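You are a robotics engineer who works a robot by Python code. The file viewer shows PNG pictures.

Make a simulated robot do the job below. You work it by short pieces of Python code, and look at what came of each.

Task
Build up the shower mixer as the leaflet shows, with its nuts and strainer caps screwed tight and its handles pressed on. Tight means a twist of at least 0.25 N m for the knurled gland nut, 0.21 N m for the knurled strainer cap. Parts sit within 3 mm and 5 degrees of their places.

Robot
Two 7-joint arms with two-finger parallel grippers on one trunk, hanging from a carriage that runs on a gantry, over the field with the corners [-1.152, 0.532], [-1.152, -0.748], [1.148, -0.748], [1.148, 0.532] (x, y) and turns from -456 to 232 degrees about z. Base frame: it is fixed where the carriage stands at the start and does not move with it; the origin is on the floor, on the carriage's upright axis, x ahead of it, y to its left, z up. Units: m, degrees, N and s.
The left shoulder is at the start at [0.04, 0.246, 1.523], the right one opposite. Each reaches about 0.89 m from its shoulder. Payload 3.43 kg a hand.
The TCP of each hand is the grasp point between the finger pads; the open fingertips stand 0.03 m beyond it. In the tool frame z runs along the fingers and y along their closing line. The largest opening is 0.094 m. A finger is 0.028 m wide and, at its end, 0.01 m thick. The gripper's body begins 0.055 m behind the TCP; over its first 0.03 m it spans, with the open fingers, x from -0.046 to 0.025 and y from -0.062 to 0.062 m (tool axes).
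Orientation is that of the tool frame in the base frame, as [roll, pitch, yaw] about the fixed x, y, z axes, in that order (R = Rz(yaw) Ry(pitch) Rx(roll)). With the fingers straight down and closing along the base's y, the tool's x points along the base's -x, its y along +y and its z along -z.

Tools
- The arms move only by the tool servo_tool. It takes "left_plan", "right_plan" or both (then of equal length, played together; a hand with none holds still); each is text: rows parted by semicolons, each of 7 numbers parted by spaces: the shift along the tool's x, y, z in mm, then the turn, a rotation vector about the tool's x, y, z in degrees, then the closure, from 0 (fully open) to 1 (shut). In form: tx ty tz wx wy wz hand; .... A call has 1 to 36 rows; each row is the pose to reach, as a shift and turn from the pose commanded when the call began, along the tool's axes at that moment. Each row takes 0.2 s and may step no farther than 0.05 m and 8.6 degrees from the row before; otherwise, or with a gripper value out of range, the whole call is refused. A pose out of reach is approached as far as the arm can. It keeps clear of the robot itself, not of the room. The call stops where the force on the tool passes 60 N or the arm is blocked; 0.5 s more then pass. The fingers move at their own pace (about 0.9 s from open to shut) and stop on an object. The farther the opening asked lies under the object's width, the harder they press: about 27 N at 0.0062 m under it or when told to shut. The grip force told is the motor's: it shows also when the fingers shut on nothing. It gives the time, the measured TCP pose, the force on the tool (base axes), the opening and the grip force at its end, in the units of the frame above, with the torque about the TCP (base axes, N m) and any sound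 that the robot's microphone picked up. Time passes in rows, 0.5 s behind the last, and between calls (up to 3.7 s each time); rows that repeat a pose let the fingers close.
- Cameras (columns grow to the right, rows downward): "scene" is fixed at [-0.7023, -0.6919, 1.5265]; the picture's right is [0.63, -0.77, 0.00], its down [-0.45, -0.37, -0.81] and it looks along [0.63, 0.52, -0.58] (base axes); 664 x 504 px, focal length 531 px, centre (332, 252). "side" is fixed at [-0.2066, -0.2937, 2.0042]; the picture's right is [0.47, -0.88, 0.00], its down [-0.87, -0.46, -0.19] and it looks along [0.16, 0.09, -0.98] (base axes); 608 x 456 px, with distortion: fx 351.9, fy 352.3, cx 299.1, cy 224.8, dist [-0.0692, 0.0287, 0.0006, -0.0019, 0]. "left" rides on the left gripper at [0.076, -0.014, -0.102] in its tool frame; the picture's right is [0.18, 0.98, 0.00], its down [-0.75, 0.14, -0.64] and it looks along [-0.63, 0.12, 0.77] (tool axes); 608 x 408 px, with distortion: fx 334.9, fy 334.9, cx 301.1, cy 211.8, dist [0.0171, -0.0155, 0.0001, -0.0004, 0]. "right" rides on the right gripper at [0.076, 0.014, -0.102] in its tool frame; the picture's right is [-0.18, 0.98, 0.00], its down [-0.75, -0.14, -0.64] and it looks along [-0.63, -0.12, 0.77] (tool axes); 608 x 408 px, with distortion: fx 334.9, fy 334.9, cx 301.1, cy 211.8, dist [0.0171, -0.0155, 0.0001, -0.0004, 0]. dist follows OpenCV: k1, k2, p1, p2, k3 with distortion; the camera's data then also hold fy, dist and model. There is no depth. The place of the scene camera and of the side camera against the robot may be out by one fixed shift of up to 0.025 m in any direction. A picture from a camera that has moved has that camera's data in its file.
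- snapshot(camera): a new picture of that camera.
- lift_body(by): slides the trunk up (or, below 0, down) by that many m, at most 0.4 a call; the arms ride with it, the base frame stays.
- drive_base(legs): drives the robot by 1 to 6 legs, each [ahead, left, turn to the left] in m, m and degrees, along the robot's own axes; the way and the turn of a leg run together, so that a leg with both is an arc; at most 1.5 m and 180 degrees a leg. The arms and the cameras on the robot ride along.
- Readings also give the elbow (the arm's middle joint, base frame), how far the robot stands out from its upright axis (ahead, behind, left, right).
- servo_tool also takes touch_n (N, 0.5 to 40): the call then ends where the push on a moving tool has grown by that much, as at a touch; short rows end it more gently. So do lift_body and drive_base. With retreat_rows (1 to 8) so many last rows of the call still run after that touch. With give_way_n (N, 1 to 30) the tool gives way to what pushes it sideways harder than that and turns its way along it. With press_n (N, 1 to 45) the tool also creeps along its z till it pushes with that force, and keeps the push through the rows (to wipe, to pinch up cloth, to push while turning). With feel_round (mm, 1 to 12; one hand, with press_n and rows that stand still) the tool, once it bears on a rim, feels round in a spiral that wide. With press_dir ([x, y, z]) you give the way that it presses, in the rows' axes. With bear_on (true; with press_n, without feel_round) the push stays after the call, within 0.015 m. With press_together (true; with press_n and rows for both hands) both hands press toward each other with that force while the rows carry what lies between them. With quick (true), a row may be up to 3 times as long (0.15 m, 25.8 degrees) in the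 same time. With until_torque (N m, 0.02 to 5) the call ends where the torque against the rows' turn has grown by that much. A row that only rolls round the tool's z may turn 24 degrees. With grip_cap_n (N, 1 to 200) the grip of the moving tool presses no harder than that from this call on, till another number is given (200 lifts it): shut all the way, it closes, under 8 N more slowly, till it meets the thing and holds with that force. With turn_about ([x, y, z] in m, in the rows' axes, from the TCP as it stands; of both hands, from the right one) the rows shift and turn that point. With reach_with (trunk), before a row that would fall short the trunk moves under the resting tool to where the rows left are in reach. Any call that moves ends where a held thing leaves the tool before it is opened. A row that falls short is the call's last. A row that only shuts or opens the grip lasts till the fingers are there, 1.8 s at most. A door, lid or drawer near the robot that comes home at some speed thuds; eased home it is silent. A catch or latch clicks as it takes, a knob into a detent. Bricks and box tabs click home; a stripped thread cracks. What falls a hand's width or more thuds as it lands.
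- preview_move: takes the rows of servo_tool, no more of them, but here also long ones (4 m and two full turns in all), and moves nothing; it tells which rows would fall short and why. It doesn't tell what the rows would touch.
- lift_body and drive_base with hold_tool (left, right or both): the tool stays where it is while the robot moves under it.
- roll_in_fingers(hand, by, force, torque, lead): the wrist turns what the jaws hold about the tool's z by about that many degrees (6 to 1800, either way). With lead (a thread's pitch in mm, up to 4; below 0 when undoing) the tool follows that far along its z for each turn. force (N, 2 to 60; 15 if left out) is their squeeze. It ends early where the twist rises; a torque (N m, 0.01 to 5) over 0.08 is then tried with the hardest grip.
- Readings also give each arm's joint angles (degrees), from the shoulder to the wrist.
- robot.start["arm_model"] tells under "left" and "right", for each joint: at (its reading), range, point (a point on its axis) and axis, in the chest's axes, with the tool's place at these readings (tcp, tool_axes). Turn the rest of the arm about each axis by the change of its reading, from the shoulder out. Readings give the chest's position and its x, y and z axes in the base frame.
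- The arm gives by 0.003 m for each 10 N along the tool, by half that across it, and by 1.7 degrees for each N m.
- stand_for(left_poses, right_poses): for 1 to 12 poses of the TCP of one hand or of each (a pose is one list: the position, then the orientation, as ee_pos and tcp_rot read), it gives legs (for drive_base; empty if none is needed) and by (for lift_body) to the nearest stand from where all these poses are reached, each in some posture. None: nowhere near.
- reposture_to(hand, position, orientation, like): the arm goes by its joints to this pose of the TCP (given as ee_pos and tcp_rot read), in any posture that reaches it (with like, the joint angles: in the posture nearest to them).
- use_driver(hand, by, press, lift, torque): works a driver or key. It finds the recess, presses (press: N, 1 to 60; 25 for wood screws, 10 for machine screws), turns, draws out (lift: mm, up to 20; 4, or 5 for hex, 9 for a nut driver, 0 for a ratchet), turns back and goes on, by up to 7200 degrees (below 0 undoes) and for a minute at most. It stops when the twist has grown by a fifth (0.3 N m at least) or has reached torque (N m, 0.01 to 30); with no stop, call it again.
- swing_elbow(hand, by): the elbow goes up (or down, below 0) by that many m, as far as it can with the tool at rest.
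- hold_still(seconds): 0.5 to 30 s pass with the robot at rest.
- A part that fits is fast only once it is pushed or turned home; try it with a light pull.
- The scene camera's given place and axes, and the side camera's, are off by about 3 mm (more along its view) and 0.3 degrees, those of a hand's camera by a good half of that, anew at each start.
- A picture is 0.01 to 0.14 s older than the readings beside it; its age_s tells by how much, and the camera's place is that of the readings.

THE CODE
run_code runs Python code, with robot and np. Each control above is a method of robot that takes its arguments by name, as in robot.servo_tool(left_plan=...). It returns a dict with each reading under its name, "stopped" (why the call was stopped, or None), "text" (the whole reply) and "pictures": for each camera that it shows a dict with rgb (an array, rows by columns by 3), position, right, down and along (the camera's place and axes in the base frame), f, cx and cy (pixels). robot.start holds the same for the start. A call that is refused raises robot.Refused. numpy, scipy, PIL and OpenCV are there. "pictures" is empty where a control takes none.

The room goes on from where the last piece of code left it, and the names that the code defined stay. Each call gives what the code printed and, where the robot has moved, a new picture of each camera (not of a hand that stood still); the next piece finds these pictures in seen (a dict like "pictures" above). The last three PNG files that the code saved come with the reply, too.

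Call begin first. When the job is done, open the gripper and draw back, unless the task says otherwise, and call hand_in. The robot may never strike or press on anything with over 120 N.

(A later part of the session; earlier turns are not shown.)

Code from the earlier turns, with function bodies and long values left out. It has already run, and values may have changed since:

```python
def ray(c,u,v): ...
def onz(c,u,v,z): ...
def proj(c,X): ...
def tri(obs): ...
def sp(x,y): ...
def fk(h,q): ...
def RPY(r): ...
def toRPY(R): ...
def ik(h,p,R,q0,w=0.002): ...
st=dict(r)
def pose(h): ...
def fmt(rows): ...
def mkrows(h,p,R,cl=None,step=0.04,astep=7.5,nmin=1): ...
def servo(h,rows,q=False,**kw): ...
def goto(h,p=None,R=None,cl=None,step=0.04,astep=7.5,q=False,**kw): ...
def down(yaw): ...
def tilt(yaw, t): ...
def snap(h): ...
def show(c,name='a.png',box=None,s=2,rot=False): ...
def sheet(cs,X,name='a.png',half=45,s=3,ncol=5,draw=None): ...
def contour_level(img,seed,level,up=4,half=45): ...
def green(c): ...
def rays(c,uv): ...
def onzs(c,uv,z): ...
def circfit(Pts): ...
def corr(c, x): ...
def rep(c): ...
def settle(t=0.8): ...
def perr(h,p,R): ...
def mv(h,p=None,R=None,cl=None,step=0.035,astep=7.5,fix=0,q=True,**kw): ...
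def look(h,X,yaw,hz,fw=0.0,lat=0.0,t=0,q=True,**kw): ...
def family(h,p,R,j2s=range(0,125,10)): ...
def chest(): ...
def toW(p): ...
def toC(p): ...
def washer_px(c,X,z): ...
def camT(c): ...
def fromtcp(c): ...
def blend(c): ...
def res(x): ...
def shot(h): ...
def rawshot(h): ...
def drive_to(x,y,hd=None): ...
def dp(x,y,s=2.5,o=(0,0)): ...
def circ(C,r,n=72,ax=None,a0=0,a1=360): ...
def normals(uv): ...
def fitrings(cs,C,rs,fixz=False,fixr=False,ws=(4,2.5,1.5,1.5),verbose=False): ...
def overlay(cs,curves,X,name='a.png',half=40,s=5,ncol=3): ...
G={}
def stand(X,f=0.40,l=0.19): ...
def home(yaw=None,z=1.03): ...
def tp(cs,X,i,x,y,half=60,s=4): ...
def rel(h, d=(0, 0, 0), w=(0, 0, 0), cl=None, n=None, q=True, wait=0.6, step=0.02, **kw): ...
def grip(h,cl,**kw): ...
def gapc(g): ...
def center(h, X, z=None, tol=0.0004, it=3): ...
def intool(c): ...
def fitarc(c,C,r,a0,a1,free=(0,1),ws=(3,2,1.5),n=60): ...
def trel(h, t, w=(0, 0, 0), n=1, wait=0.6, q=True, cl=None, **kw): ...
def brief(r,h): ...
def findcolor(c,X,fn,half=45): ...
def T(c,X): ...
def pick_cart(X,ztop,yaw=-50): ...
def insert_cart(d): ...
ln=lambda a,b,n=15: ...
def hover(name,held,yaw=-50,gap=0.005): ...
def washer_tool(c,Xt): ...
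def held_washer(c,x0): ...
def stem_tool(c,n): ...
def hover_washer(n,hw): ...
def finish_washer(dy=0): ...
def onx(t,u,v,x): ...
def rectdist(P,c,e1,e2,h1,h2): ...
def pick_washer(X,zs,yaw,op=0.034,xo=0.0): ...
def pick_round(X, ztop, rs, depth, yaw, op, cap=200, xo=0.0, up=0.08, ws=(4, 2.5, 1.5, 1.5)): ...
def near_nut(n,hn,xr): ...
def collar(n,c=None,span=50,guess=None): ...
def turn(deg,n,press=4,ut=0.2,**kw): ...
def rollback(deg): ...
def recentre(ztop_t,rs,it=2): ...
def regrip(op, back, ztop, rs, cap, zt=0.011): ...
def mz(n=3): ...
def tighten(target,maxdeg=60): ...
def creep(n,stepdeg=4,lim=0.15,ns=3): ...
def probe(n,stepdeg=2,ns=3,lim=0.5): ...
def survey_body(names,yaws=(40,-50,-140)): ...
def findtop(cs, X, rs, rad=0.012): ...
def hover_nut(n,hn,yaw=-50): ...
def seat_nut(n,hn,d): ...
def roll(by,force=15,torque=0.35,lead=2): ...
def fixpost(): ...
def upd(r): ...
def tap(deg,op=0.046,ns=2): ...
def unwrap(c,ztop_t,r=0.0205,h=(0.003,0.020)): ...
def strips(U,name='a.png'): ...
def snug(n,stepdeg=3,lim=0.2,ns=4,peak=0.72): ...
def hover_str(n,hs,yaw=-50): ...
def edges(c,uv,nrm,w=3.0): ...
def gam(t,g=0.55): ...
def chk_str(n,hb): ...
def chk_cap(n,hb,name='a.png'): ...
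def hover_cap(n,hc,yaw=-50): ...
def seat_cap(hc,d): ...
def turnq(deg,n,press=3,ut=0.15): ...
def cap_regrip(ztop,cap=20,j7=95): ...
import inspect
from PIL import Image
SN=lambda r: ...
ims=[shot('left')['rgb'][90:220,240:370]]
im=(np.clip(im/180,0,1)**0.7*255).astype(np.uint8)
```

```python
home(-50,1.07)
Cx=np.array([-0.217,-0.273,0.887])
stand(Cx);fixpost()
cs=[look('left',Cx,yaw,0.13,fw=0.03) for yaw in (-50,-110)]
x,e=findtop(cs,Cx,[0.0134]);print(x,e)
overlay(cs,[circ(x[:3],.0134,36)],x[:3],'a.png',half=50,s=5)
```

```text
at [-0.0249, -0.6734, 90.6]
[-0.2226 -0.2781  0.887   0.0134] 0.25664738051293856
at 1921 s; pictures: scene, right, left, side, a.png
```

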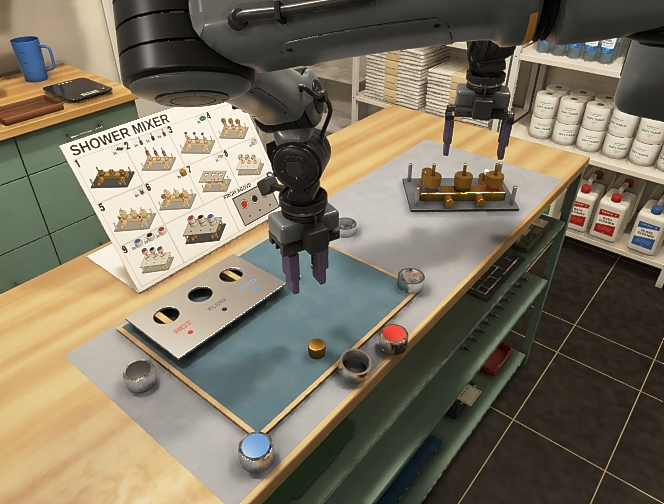

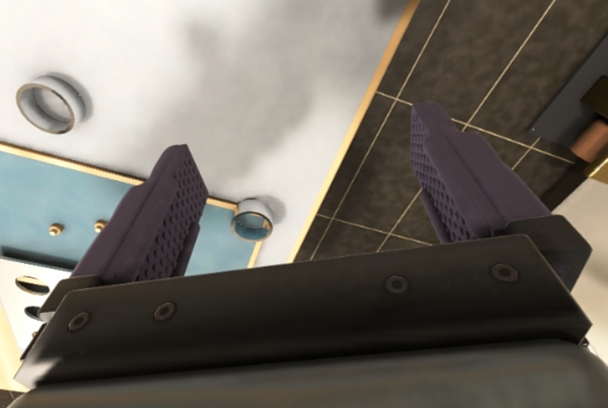

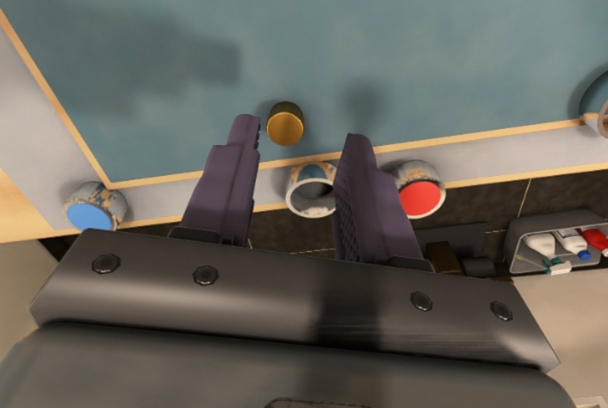

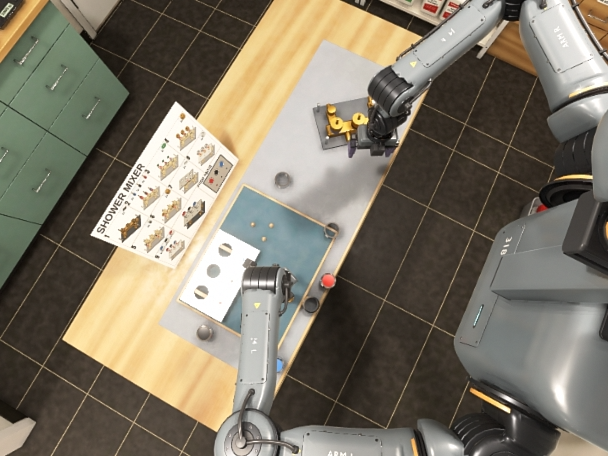

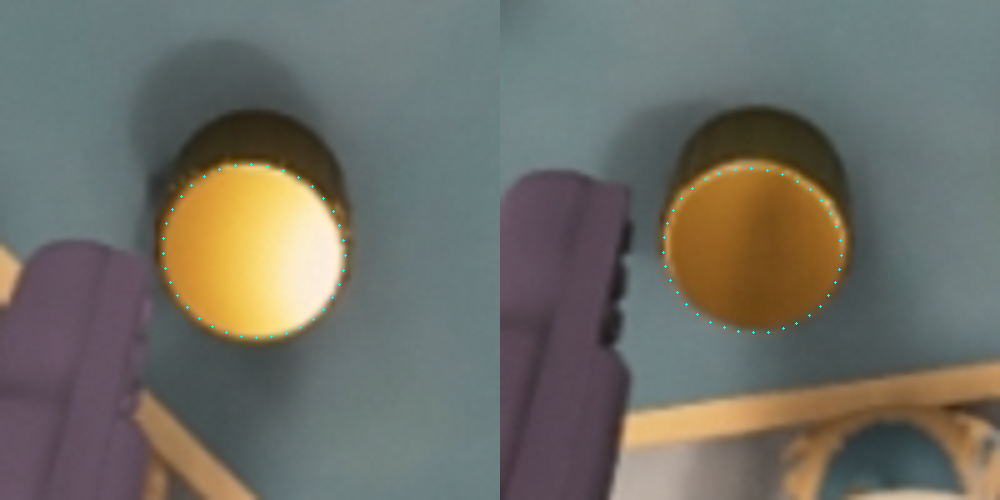

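```python
Cx=x[:3].copy()
hc=pick_round(Cx,0.887,[0.0134],0.013,-50,0.040)
print(st['left_finger_gap'])
home(-50,1.06)
stand(G['sr']);fixpost()
hb,d=hover_cap('sr',hc);print(hb,d)
```

```text
top in tool [ 0.0019 -0.0007  0.0447  0.0134] 0.37304026912864524
[-0.0026 -0.0018  0.0172  0.0134] 0.2990130466337374 [-0.2241 -0.2748  0.9042]
gap 0.0262 force 26.8 [0.22, 0.25, -0.08]
held [ 0.0001 -0.0006  0.0176  0.0134] 0.24201451858801748
0.0262
at [0.6751, -0.6333, 90.0]
[-0.0001  0.001   0.0793] [ 0.0021 -0.0002  0.0793  0.0069] 0.2011831442978875
[-0.0011  0.0001  0.0531  0.0106] 0.3882038803602109
[ 0.0001 -0.0006  0.0371] [-1.2057  0.7501 15.9815]
at 1949 s; pictures: scene, right, left, side, c.png, b.png, a.png
```

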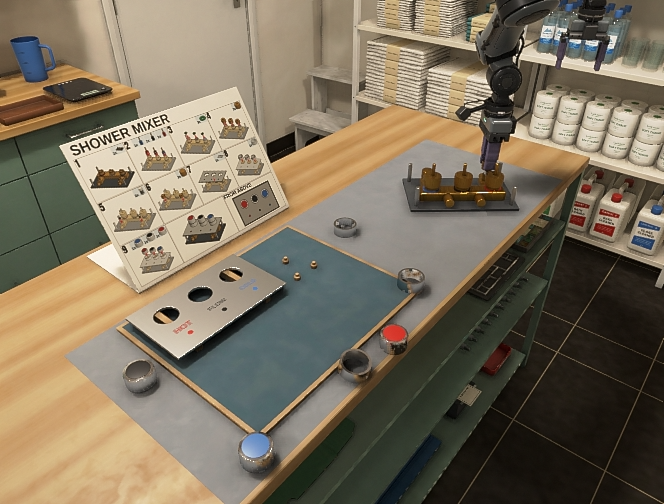

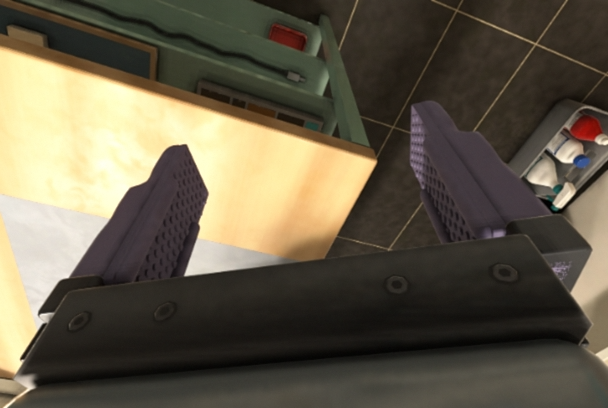

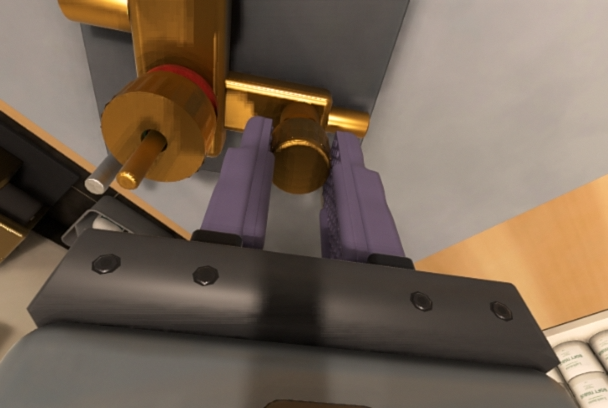

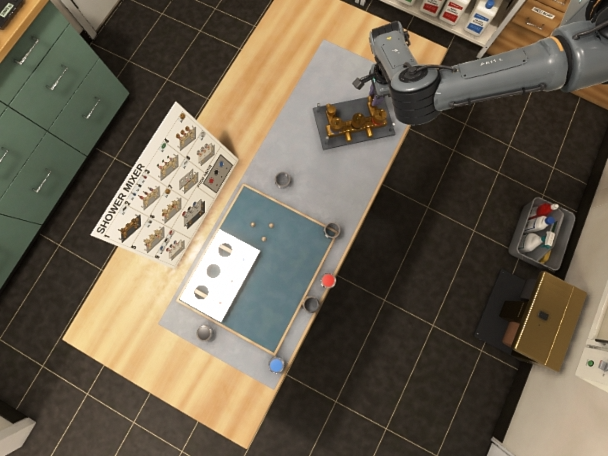

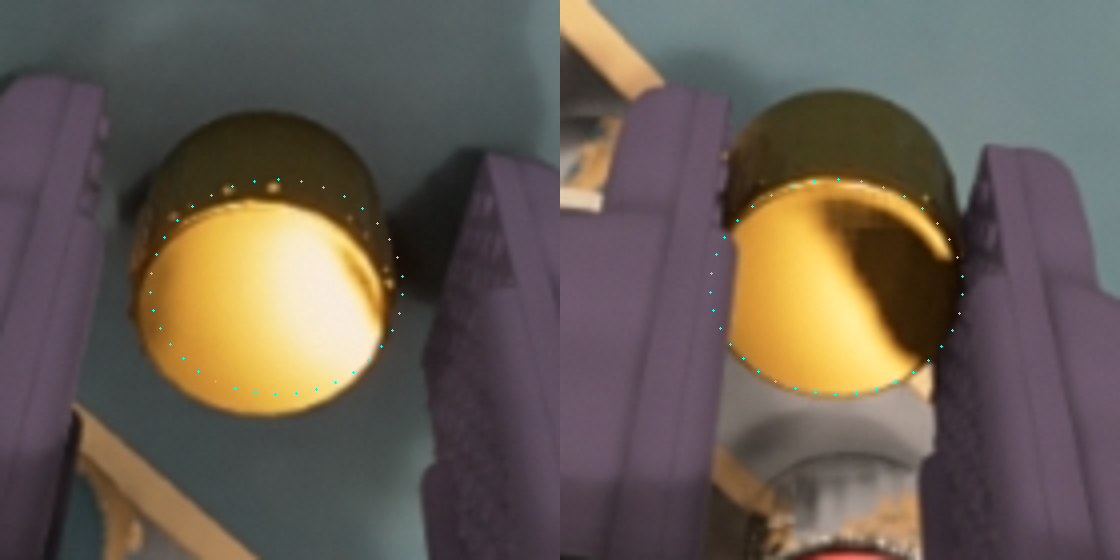

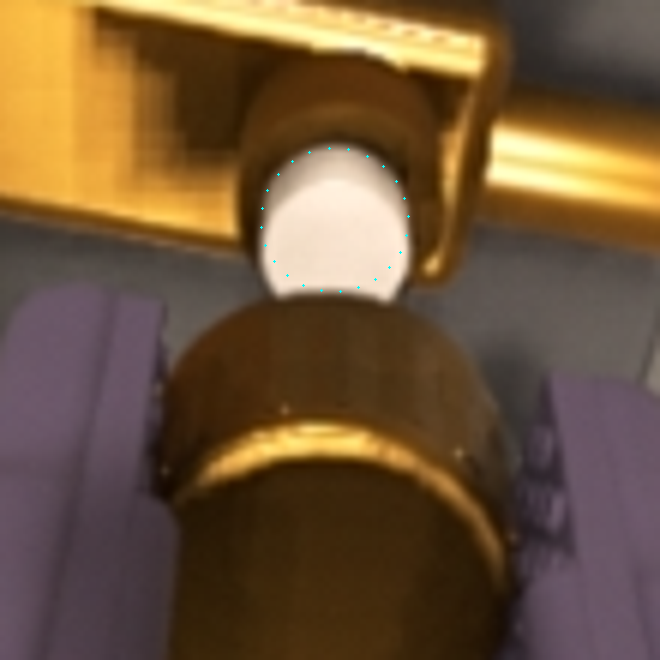

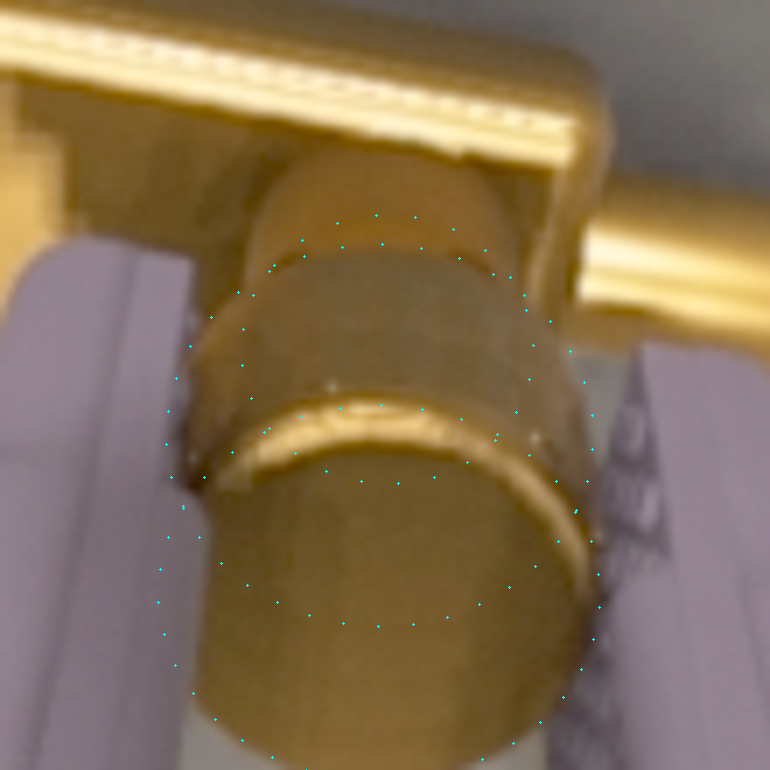

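```python
seat_cap(hc,d+np.array([-0.3,0,0]))
```

```text
left pos [ 0.4911 -0.2266  0.9385] rot [-179.9, 0.0, 130.1] F [-0.9, 0.8, 3.4] M [-0.01, 0.02, 0.02] gap 0.0262 g 27.0 q [  65   34 -107   90  -58  -21    4]
  >> stops so far: 1
cap top 0.9208950785342727 [-0.66, 0.48, 2.93]
at 1955 s; pictures: scene, left, side, a.png
```

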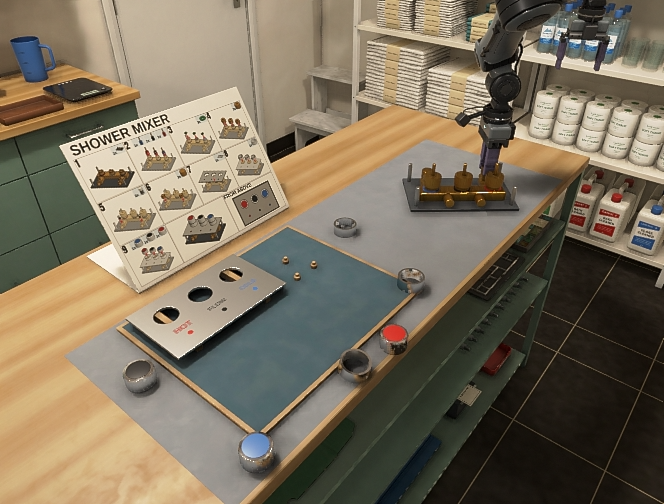

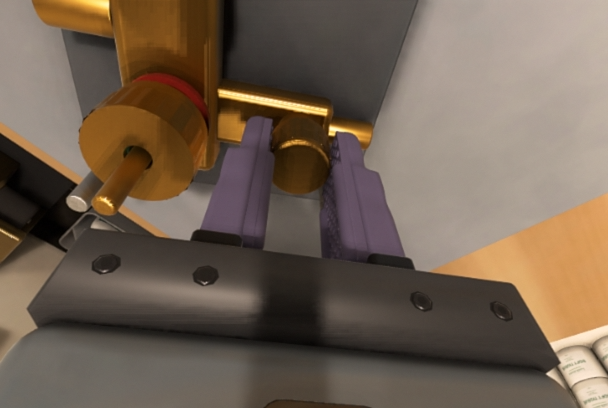

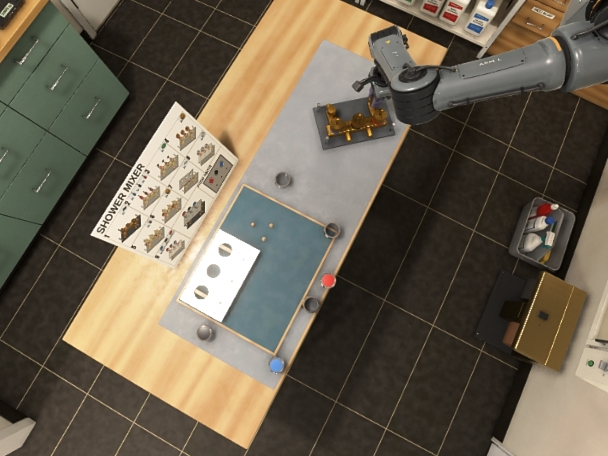

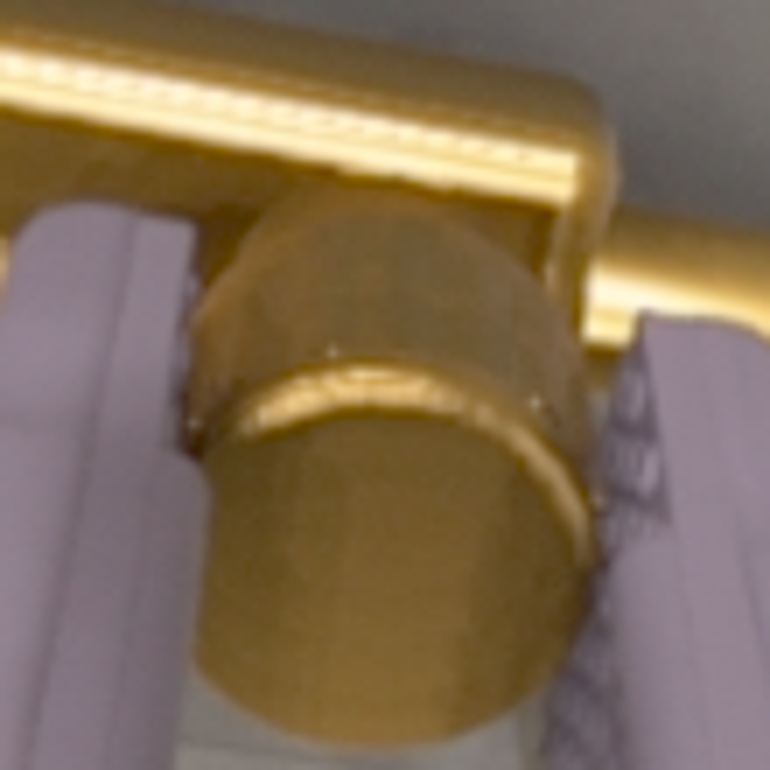

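```python
r=servo('left',[[0]*6+[1.0]]*4,press_n=5,feel_round=2);print([l for l in r['text'].split('\n') if 'touch' in l or 'stopped' in l]);settle()
print('cap top',st['left_ee_pos'][2]-hc[2],st['left_ee_pos'],st['left_mean force'],st['left_moment'])
c=shot('left');t=intool(c);x3,e=fitrings([t],hc,[0.0134],fixz=True,fixr=True,ws=(2.5,1.5,1.5));print(x3,e)
```

```text
!! the left tool went since the first touch: [0.0001, -0.0009, -0.0047]
left pos [ 0.4898 -0.2271  0.9342] rot [-179.9, 0.0, 131.0] F [-2.7, -0.4, 0.9] M [-0.03, -0.04, -0.07] gap 0.0262 g 27.5 q [  63   34 -106   90  -58  -22    4]
  >> the left tool went since the first touch: [0.0001, -0.0009, -0.0047] | stops so far: 1 | stopped in row 4 (left hand): it sank and bears again, or is held from two sides; the commanded pose is now the measured one
['the left tool went since the first touch: [0.0001, -0.0009, -0.0047]', 'stopped in row 4 (left hand): it sank and bears again, or is held from two sides; the commanded pose is now the measured one']
cap top 0.9165950785342727 [0.4898, -0.2271, 0.9342] [-3.02, -0.1, 0.1] [-0.02, -0.09, -0.02]
[-0.0003 -0.0008  0.0176  0.0134] 0.2929983747365139
at 1969 s; pictures: scene, left, side
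```

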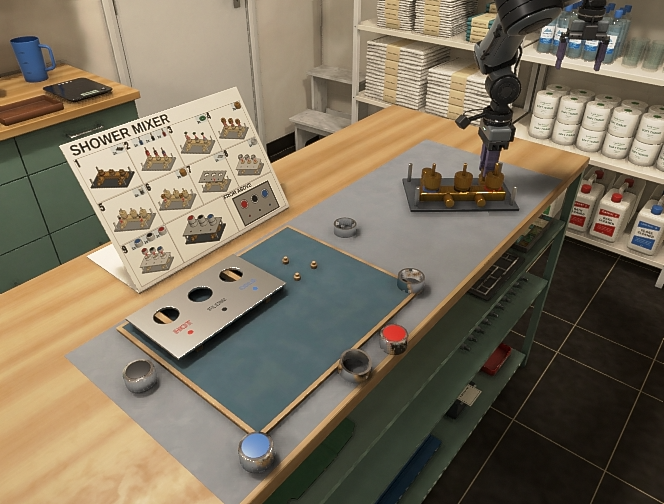

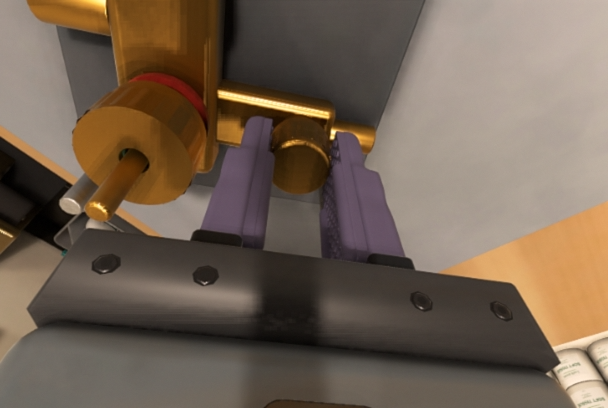

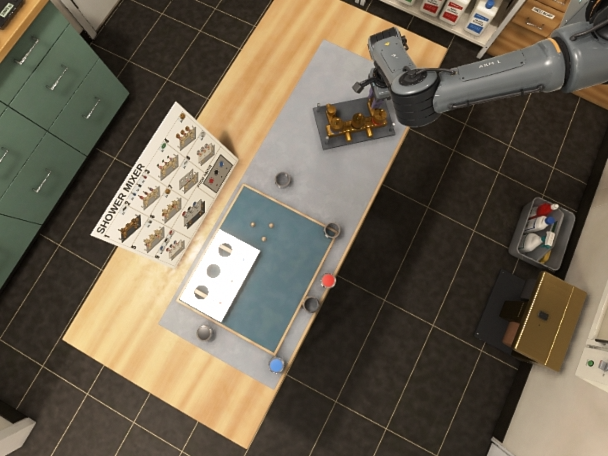

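```python
rel('left',[-0.0004,0,0])
grip('left',1.0,grip_cap_n=20)
TOT2=0
for k in range(3):
    r,a=turnq(44,14);TOT2+=a
    if r.get('stopped') or abs(st['left_moment'][2])>0.1: break
print(TOT2)
```

```text
gap 0.0262 force 16.4 [-1.93, -1.55, 0.41]
turned 44 z 0.9341 F [-2.23, -2.61, 3.68] M0 [0.06, 0.03, 0.03] M 0.02 gap 0.0262 J7 -37 
turned 44 z 0.9340 F [-2.48, -2.0, 1.36] M0 [-0.05, -0.05, 0.03] M 0.03 gap 0.0262 J7 -77 
turned 44 z 0.9338 F [-2.2, -2.3, 4.12] M0 [-0.03, -0.03, 0.02] M 0.02 gap 0.0262 J7 -116 
132.39999999999998
at 1982 s; pictures: scene, left, side
```

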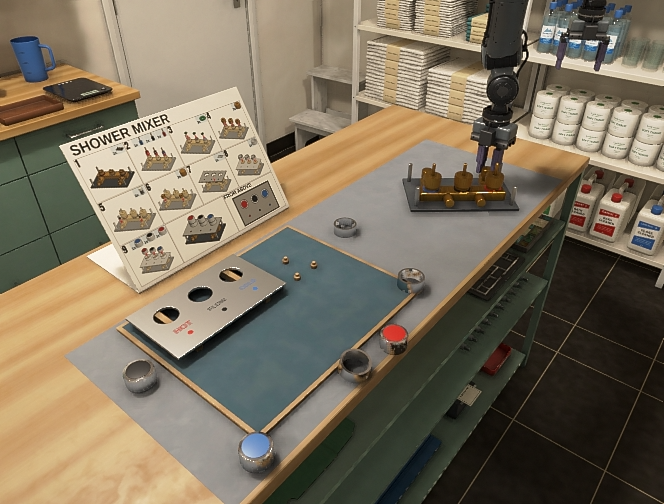

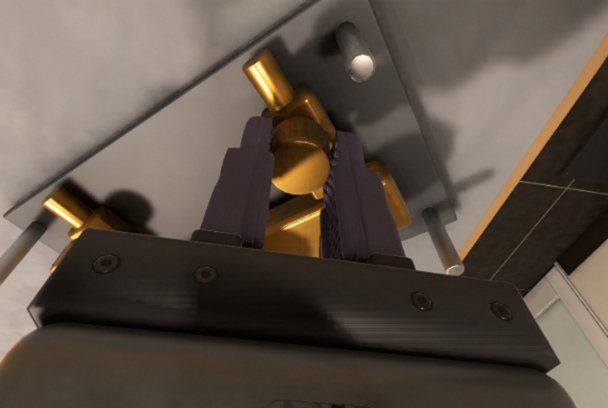

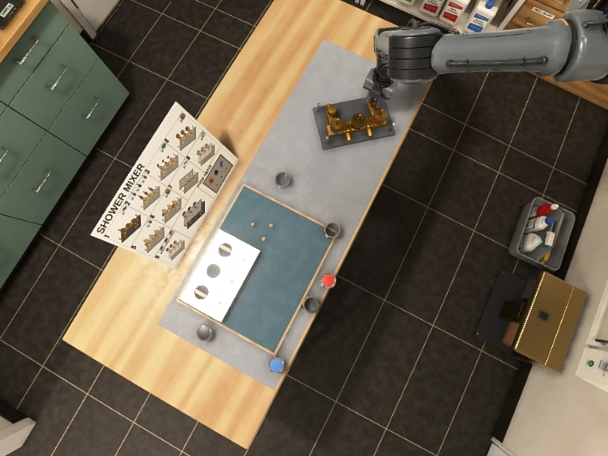

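```python
done=False
for j in range(2):
    cap_regrip(0.9165-TOT2/360*0.0015)
    while st['left_joint angles'][6]>-95:
        r,a=turnq(44,14);TOT2+=a
        if r.get('stopped') or abs(st['left_moment'][2])>0.1: done=True;break
    if done: break
print(TOT2)
```

```text
recentre [-0.0006 -0.0011  0.0173] 0.23567641668217743
gap 0.0273 force 16.4 [1.43, -1.7, 0.56]
turned 44 z 0.9322 F [0.59, -3.54, 0.81] M0 [-0.09, 0.05, 0.03] M 0.01 gap 0.0273 J7 42 
turned 44 z 0.9324 F [0.38, -4.57, 3.92] M0 [0.01, -0.06, 0.05] M 0.05 gap 0.0273 J7 3 
turned 44 z 0.9320 F [-1.18, -4.88, 5.0] M0 [-0.11, -0.05, 0.02] M 0.03 gap 0.0273 J7 -37 
turned 44 z 0.9320 F [-0.87, -3.84, 4.03] M0 [-0.12, 0.13, 0.0] M -0.01 gap 0.0273 J7 -76 
turned 44 z 0.9318 F [-1.18, -2.73, 3.7] M0 [-0.03, -0.03, 0.03] M -0.02 gap 0.0273 J7 -117 
recentre [ 0.0009 -0.001   0.0171] 0.2667023446503418
gap 0.0268 force 15.6 [-1.8, -1.4, 0.39]
turned 44 z 0.9327 F [0.53, -3.08, 3.42] M0 [0.0, -0.01, 0.06] M 0.02 gap 0.0267 J7 35 
turned 44 z 0.9326 F [-0.75, -3.33, 3.71] M0 [0.01, -0.06, 0.02] M 0.01 gap 0.0267 J7 -5 
turned 44 z 0.9318 F [-1.58, -2.22, 3.69] M0 [-0.01, -0.03, -0.02] M -0.02 gap 0.0266 J7 -45 
turned 44 z 0.9317 F [-2.31, -2.1, 0.99] M0 [-0.03, -0.04, 0.03] M 0.02 gap 0.0266 J7 -83 
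turned 44 z 0.9315 F [-2.29, -2.46, 3.82] M0 [0.01, 0.0, 0.03] M -0.02 gap 0.0266 J7 -124 
572.8
at 2048 s; pictures: scene, left, side
```

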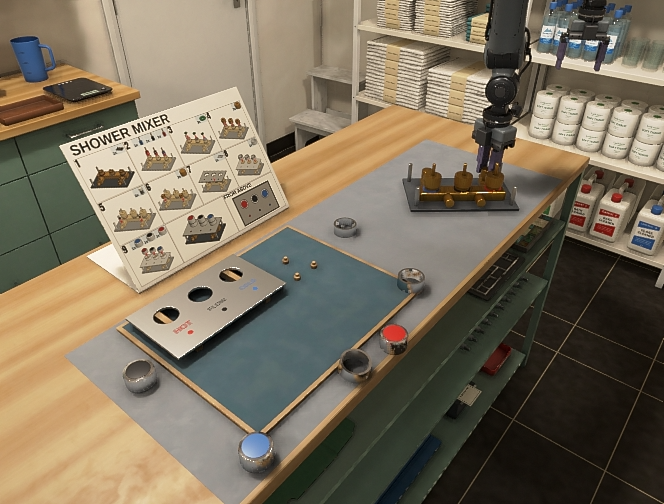

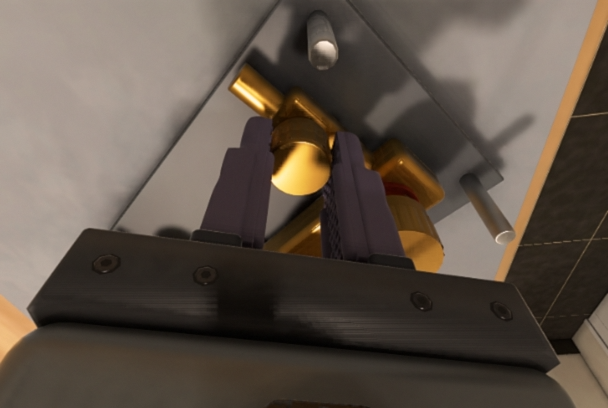

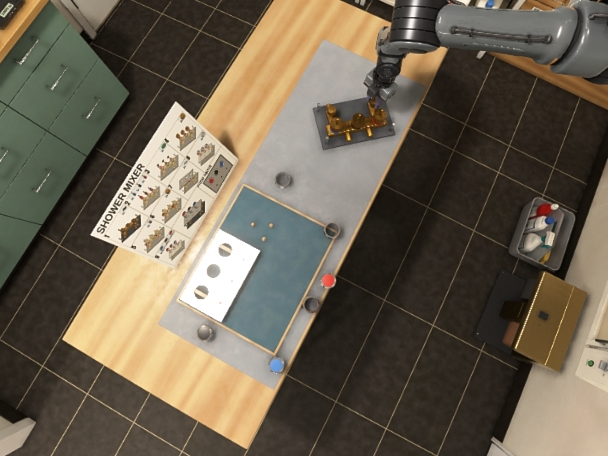

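```python
done=False
for j in range(3):
    cap_regrip(max(0.9115,0.9165-TOT2/360*0.0016))
    while st['left_joint angles'][6]>-95:
        r,a=turnq(44,14);TOT2+=a
        if r.get('stopped') or abs(st['left_moment'][2])>0.1 or TOT2>1170: done=True;break
    if done: break
print(TOT2)
```

```text
recentre [-0.0002 -0.0004  0.0171] 0.36342712417634376
gap 0.0267 force 15.8 [1.59, -2.12, 0.97]
turned 44 z 0.9303 F [1.27, -6.17, 3.93] M0 [0.02, -0.03, 0.0] M -0.01 gap 0.0267 J7 33 
turned 44 z 0.9307 F [-0.46, -5.48, 1.81] M0 [-0.11, -0.01, 0.04] M -0.02 gap 0.0267 J7 -7 
turned 44 z 0.9293 F [-1.19, -4.63, 4.24] M0 [-0.04, 0.01, -0.04] M 0.0 gap 0.0266 J7 -46 
turned 44 z 0.9290 F [-1.83, -3.76, 4.31] M0 [-0.1, 0.05, 0.01] M 0.0 gap 0.0266 J7 -85 
turned 44 z 0.9293 F [-1.47, -3.31, 4.42] M0 [0.04, 0.02, 0.03] M -0.01 gap 0.0266 J7 -125 
recentre [ 0.0004 -0.0015  0.0166] 0.2532652754987974
gap 0.0270 force 16.4 [0.14, 0.07, -0.15]
turned 44 z 0.9308 F [-0.26, -0.85, 2.63] M0 [-0.01, -0.02, 0.04] M 0.03 gap 0.0270 J7 33 
turned 44 z 0.9304 F [-2.01, -2.22, 3.97] M0 [0.02, -0.01, 0.02] M 0.03 gap 0.0270 J7 -7 
turned 44 z 0.9304 F [-2.02, -2.35, 3.47] M0 [-0.03, 0.12, 0.05] M 0.02 gap 0.0270 J7 -46 
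turned 44 z 0.9302 F [-3.0, -0.98, 3.21] M0 [-0.06, 0.0, 0.06] M 0.05 gap 0.0270 J7 -85 
turned 44 z 0.9301 F [-3.12, -0.67, 3.27] M0 [-0.04, 0.0, 0.02] M -0.01 gap 0.0270 J7 -124 
recentre [ 0.0001 -0.0007  0.0166] 0.32238561393941706
gap 0.0273 force 15.5 [-0.06, 0.24, 0.25]
turned 44 z 0.9290 F [-0.05, -0.73, 3.13] M0 [0.0, 0.03, 0.07] M 0.02 gap 0.0273 J7 33 
turned 44 z 0.9294 F [-0.86, -3.63, 4.39] M0 [-0.01, -0.05, 0.09] M 0.06 gap 0.0274 J7 -7 
turned 17 z 0.9293 F [-0.04, -0.35, 0.08] M0 [0.0, -0.04, -0.01] M -0.02 gap 0.0274 J7 -23 stopped in row 7 (left hand): the torque grew by the amount asked; the commanded pose is now the measured one
1118.1
at 2141 s; pictures: scene, left, side
```

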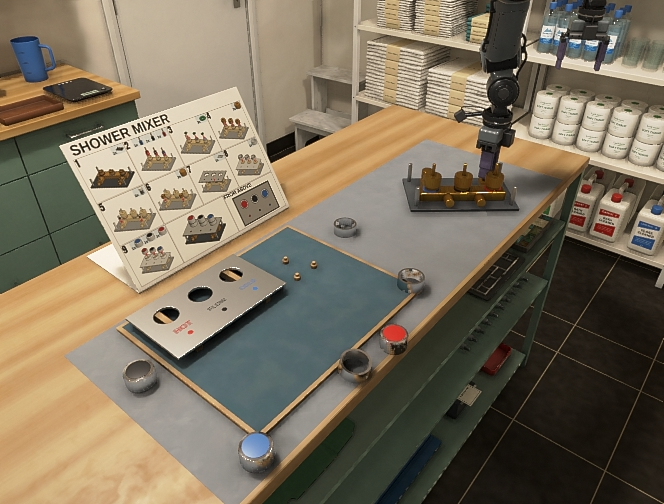

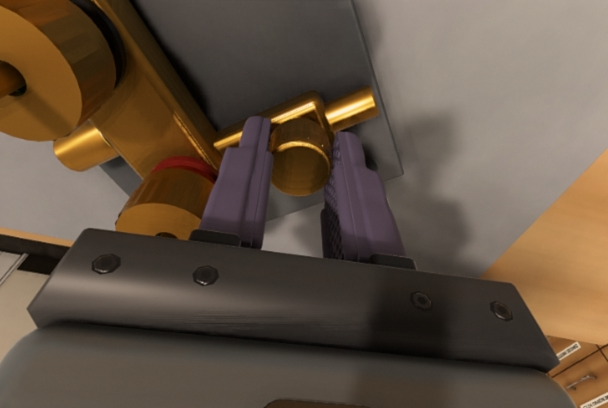

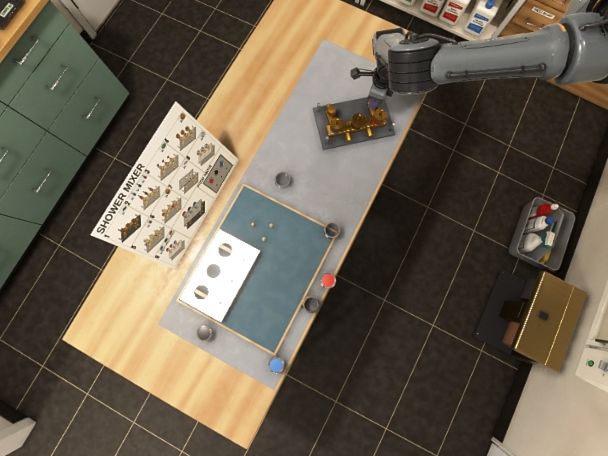

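```python
cap_regrip(0.9118,cap=200,j7=75)
def steps(n,deg=5,lim=0.55):
    out=[]
    for k in range(n):
        rows=[[0,0,0,0,0,deg/2*i,1.0] for i in range(1,3)]
        r=robot.servo_tool(left_plan=fmt(rows));upd(r);m0=st['left_moment']
        out.append((st['left_tcp_rot'][2],m0[2],round(mz(1)[0],2),st['left_finger_gap']))
        print(out[-1],r.get('stopped') or '',SN(r) or '')
        if m0[2]>lim or SN(r) or st['left_joint angles'][6]<-130: break
    return out
o=steps(34)
```

```text
recentre [ 0.0005 -0.0002  0.018 ] 0.48995590115362286
gap 0.0262 force 27.2 [0.85, -2.17, 0.61]
(-170.4, 0.16, 0.12, 0.0262)  
(-175.7, 0.17, 0.08, 0.0262)  
(179.4, 0.22, 0.07, 0.0262)  
(174.4, 0.19, 0.08, 0.0262)  
(169.7, 0.22, 0.14, 0.0262)  
(164.4, 0.22, 0.13, 0.0262)  
(159.8, 0.29, 0.12, 0.0262)  
(154.3, 0.18, 0.12, 0.0262)  
(149.6, 0.33, 0.08, 0.0262)  
(144.4, 0.23, 0.14, 0.0262)  
(139.7, 0.3, 0.14, 0.0262)  
(134.7, 0.35, 0.09, 0.0262)  
(130.0, 0.31, 0.15, 0.0262)  
(124.7, 0.25, 0.1, 0.0262)  
(119.9, 0.37, 0.16, 0.0262)  
(115.2, 0.31, 0.19, 0.0265)  
(109.4, 0.28, 0.13, 0.0265)  
(104.6, 0.24, 0.1, 0.0268)  
(99.2, 0.24, 0.17, 0.0268)  
(94.7, 0.22, 0.19, 0.0271)  
(89.5, 0.22, 0.15, 0.0273)  
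(84.4, 0.14, 0.1, 0.027)  
(79.0, 0.07, 0.09, 0.0268)  
(74.5, 0.22, 0.13, 0.0262)  
(69.8, 0.39, 0.12, 0.0262)  
(64.7, 0.3, 0.18, 0.0264)  
(59.8, 0.25, 0.14, 0.0266)  
(54.1, 0.14, 0.14, 0.0268)  
(49.3, 0.18, 0.06, 0.0267)  
(44.3, 0.28, 0.14, 0.0268)  
(39.7, 0.25, 0.19, 0.0271)  
(34.4, 0.24, 0.12, 0.0271)  
(29.5, 0.22, 0.14, 0.0271)  
(24.5, 0.21, 0.13, 0.0268)
at 2192 s; pictures: scene, left, side
```

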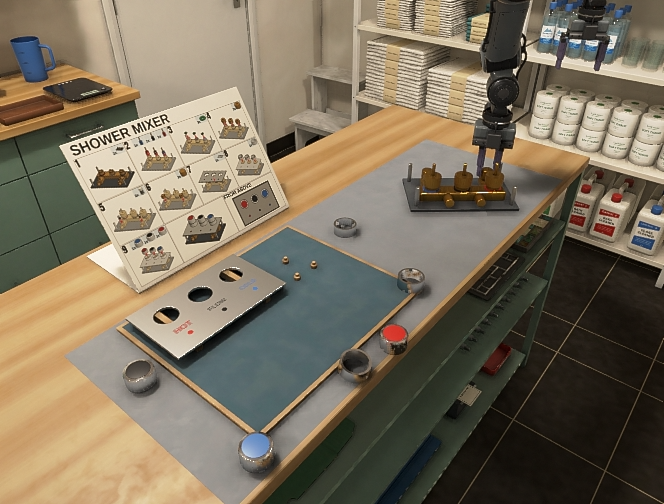

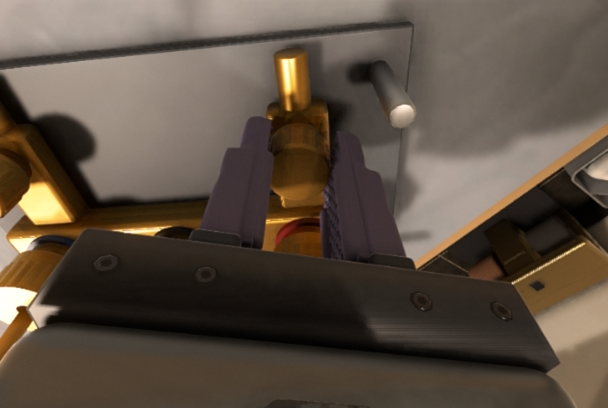

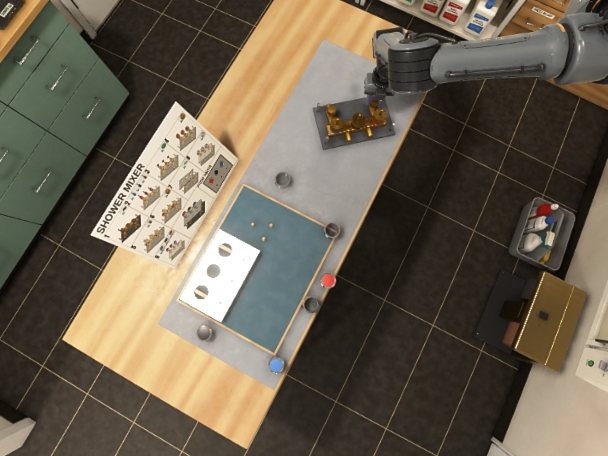

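```python
cap_regrip(0.9113,cap=200,j7=60)
o=steps(32,deg=3.5)
```

```text
recentre [ 0.001  -0.0007  0.016 ] 0.28124319793159913
gap 0.0267 force 27.2 [0.56, -2.44, 0.55]
(175.0, 0.4, 0.32, 0.0269)  
(171.9, 0.38, 0.33, 0.027)  
(168.1, 0.29, 0.16, 0.027)  
(164.6, 0.3, 0.15, 0.0271)  
(161.0, 0.19, 0.17, 0.027)  
(157.2, 0.15, 0.11, 0.0268)  
(153.6, 0.0, 0.01, 0.0267)  
(150.5, 0.24, 0.23, 0.0262)  
(147.5, 0.34, 0.28, 0.026)  
(143.8, 0.44, 0.41, 0.0264)  
(140.3, 0.36, 0.31, 0.0265)  
(136.9, 0.27, 0.23, 0.0266)  
(133.1, 0.26, 0.25, 0.0269)  
(129.8, 0.32, 0.24, 0.0269)  
(126.1, 0.27, 0.22, 0.0269)  
(122.5, 0.21, 0.24, 0.0269)  
(119.0, 0.25, 0.18, 0.0268)  
(115.5, 0.25, 0.19, 0.0271)  
(111.9, 0.23, 0.15, 0.0268)  
(108.4, 0.18, 0.21, 0.0267)  
(104.8, 0.2, 0.12, 0.0267)  
(101.4, 0.25, 0.15, 0.0266)  
(97.8, 0.19, 0.15, 0.0263)  
(94.7, 0.23, 0.15, 0.0262)  
(91.3, 0.35, 0.36, 0.0262)  
(87.8, 0.42, 0.43, 0.0265)  
(84.4, 0.38, 0.29, 0.0267)  
(80.5, 0.31, 0.25, 0.0271)  
(77.1, 0.29, 0.19, 0.0273)  
(73.6, 0.26, 0.19, 0.0273)  
(69.8, 0.21, 0.11, 0.0267)  
(66.5, 0.13, 0.06, 0.0267)
at 2243 s; pictures: scene, left, side
```

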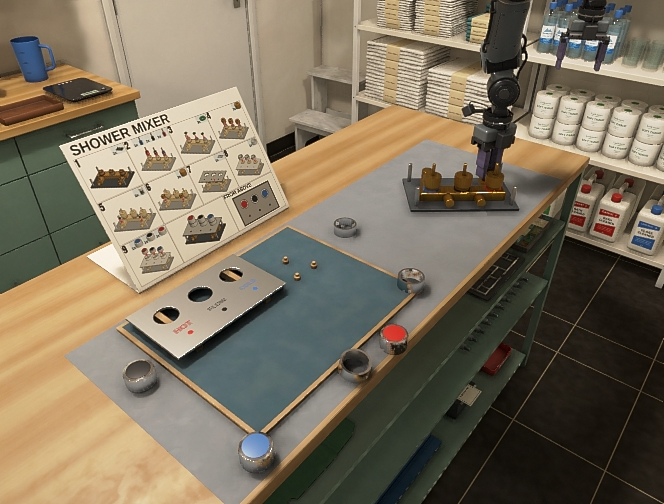

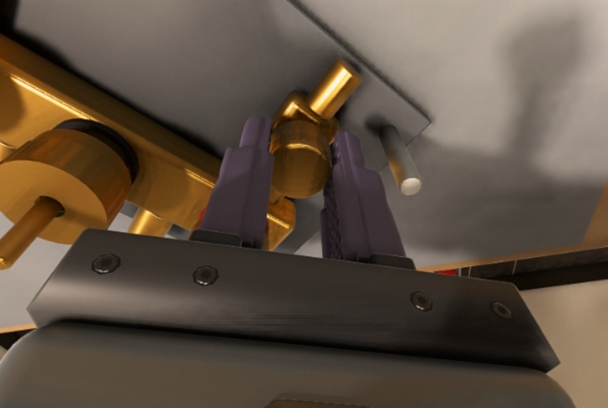

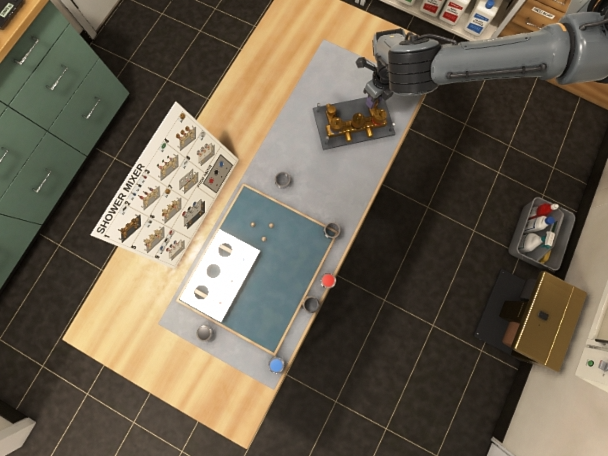

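```python
servo('left',[[0]*6+[gapc(0.037)]]*2,True);settle(0.5)
rel('left',[0,0,0.05],n=4)
rollback(10-st['left_joint angles'][6])
rel('left',[0,0,0.06]);fixpost()
import types
fs=[k for k,v in globals().items() if isinstance(v,types.FunctionType)];print(fs)
print({k:np.round(v,4) for k,v in G.items()})
```

```text
['ray', 'onz', 'proj', 'tri', 'sp', 'least_squares', 'fk', 'RPY', 'toRPY', 'ik', 'upd', 'pose', 'brief', 'fmt', 'mkrows', 'servo', 'goto', 'down', 'tilt', 'snap', 'show', 'look', 'shot', 'sheet', 'contour_level', 'green', 'rays', 'onzs', 'circfit', 'washer_px', 'corr', 'res', 'rep', 'settle', 'perr', 'mv', 'family', 'chest', 'toW', 'toC', 'camT', 'fromtcp', 'blend', 'rawshot', 'drive_to', 'dp', 'circ', 'edges', 'normals', 'fitrings', 'overlay', 'stand', 'home', 'tp', 'rel', 'grip', 'gapc', 'center', 'intool', 'fitarc', 'trel', 'findcolor', 'T', 'pick_cart', 'hover', 'insert_cart', 'f', 'ln', 'washer_tool', 'pick_washer', 'held_washer', 'stem_tool', 'hover_washer', 'finish_washer', 'onx', 'rectdist', 'pick_round', 'hover_nut', 'near_nut', 'collar', 'turn', 'rollback', 'recentre', 'regrip', 'mz', 'tighten', 'creep', 'probe', 'survey_body', 'findtop', 'seat_nut', 'roll', 'fixpost', 'tap', 'unwrap', 'strips', 'snug', 'hover_str', 'gam', 'chk_str', 'chk_cap', 'hover_cap', 'seat_cap', 'turnq', 'cap_regrip', 'SN', 'steps']
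{'red': array([ 0.4433, -0.2672,  0.9156]), 'black': array([ 0.3949, -0.2104,  0.9151]), 'blue': array([ 0.3464, -0.1539,  0.9153]), 'sr': array([ 0.4908, -0.2277,  0.8998]), 'post_bn': array([ 0.292 , -0.1476,  0.9177]), 'post_rn': array([ 0.4412, -0.3208,  0.919 ]), 'str2': array([ 0.2294, -0.1007,  0.8832]), 'red_top': array([ 0.4439, -0.2678,  0.9238]), 'red_tip': array([ 0.4435, -0.2673,  0.9603]), 'black_top': array([ 0.3947, -0.2113,  0.9242]), 'black_tip': array([ 0.395 , -0.2116,  0.9583]), 'blue_top': array([ 0.3458, -0.1543,  0.9236]), 'blue_tip': array([ 0.3455, -0.1541,  0.9589]), 'sb': array([ 0.3936, -0.1138,  0.901 ]), 'sb_r': array([0.0106, 0.0073]), 'sr_r': array([0.0091, 0.0088]), 'post_rf': array([ 0.5354, -0.2411,  0.92  ])}
at 2250 s; pictures: scene, left, side
```

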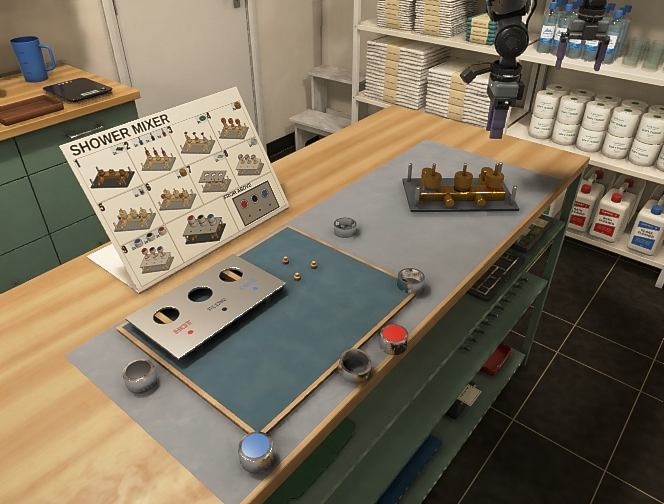

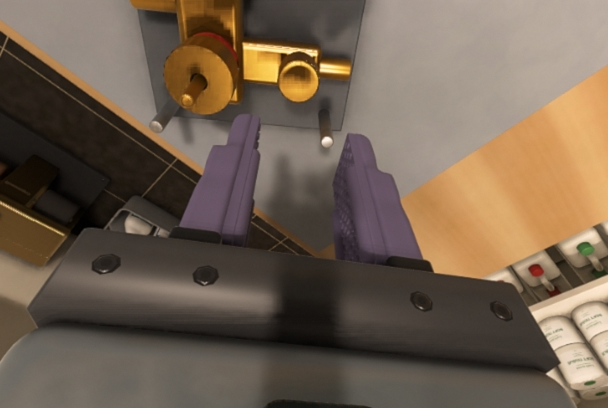

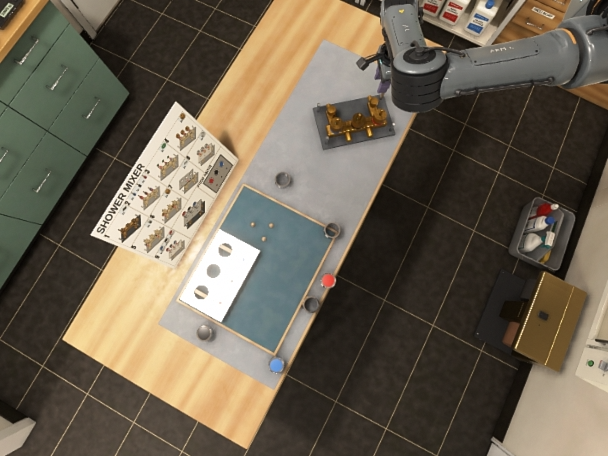

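```python
def nut_grip(n,yaw=-30):
    X=G[n]
    mv('left',[X[0],X[1],1.04],down(yaw),cl=gapc(0.052))
    mv('left',[X[0],X[1],0.975])
    t,x=recentre(pose('left')[0][2]-0.930,[0.0052,0.0203])
    r=rel('left',[0,0,0.944-pose('left')[0][2]],n=6,touch_n=4);assert not r.get('stopped')
    t,x=recentre(pose('left')[0][2]-0.930,[0.0052,0.0203])
    grip('left',1.0,grip_cap_n=200)
    overlay([t],[circ(x[:3],.0203,36),circ(x[:3],.0052,16)],[0,0,.02],'a.png',half=90,s=4)
def steps2(n,deg=3,lim=0.75,hold=0.33):
    out=[]
    for k in range(n):
        rows=[[0,0,0,0,0,deg/3*i,1.0] for i in range(1,4)]
        r=robot.servo_tool(left_plan=fmt(rows));upd(r);m0=st['left_moment']
        v=mz(3)[1]
        out.append((st['left_tcp_rot'][2],m0,v,st['left_finger_gap']))
        print(out[-1],r.get('stopped') or '',SN(r) or '')
        if m0[2]>lim or SN(r) or min(v)>hold or st['left_joint angles'][6]<-130: break
    return out
nut_grip('red')
o=steps2(6)
```

```text
recentre [ 0.0012 -0.0009  0.046 ] 0.1349716558645285
recentre [ 0.0007 -0.0002  0.0148] 0.1508357407626117
gap 0.0411 force 27.3 [0.0, 0.0, 0.41]
(147.2, [0.02, -0.02, 0.64], [0.17, 0.41, -0.09], 0.0411)  
(144.3, [-0.19, 0.25, 0.44], [0.34, 0.06, 0.26], 0.0412)  
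(141.3, [-0.02, 0.05, 0.61], [0.12, 0.21, 0.32], 0.0415)  
(138.3, [-0.01, 0.01, 0.5], [0.25, 0.06, 0.34], 0.0414)  
(135.5, [0.01, -0.02, 0.49], [0.47, 0.43, 0.13], 0.0416)  
(132.1, [-0.02, 0.0, 0.4], [0.3, 0.32, 0.17], 0.0416)
at 2276 s; pictures: scene, left, side, a.png
```

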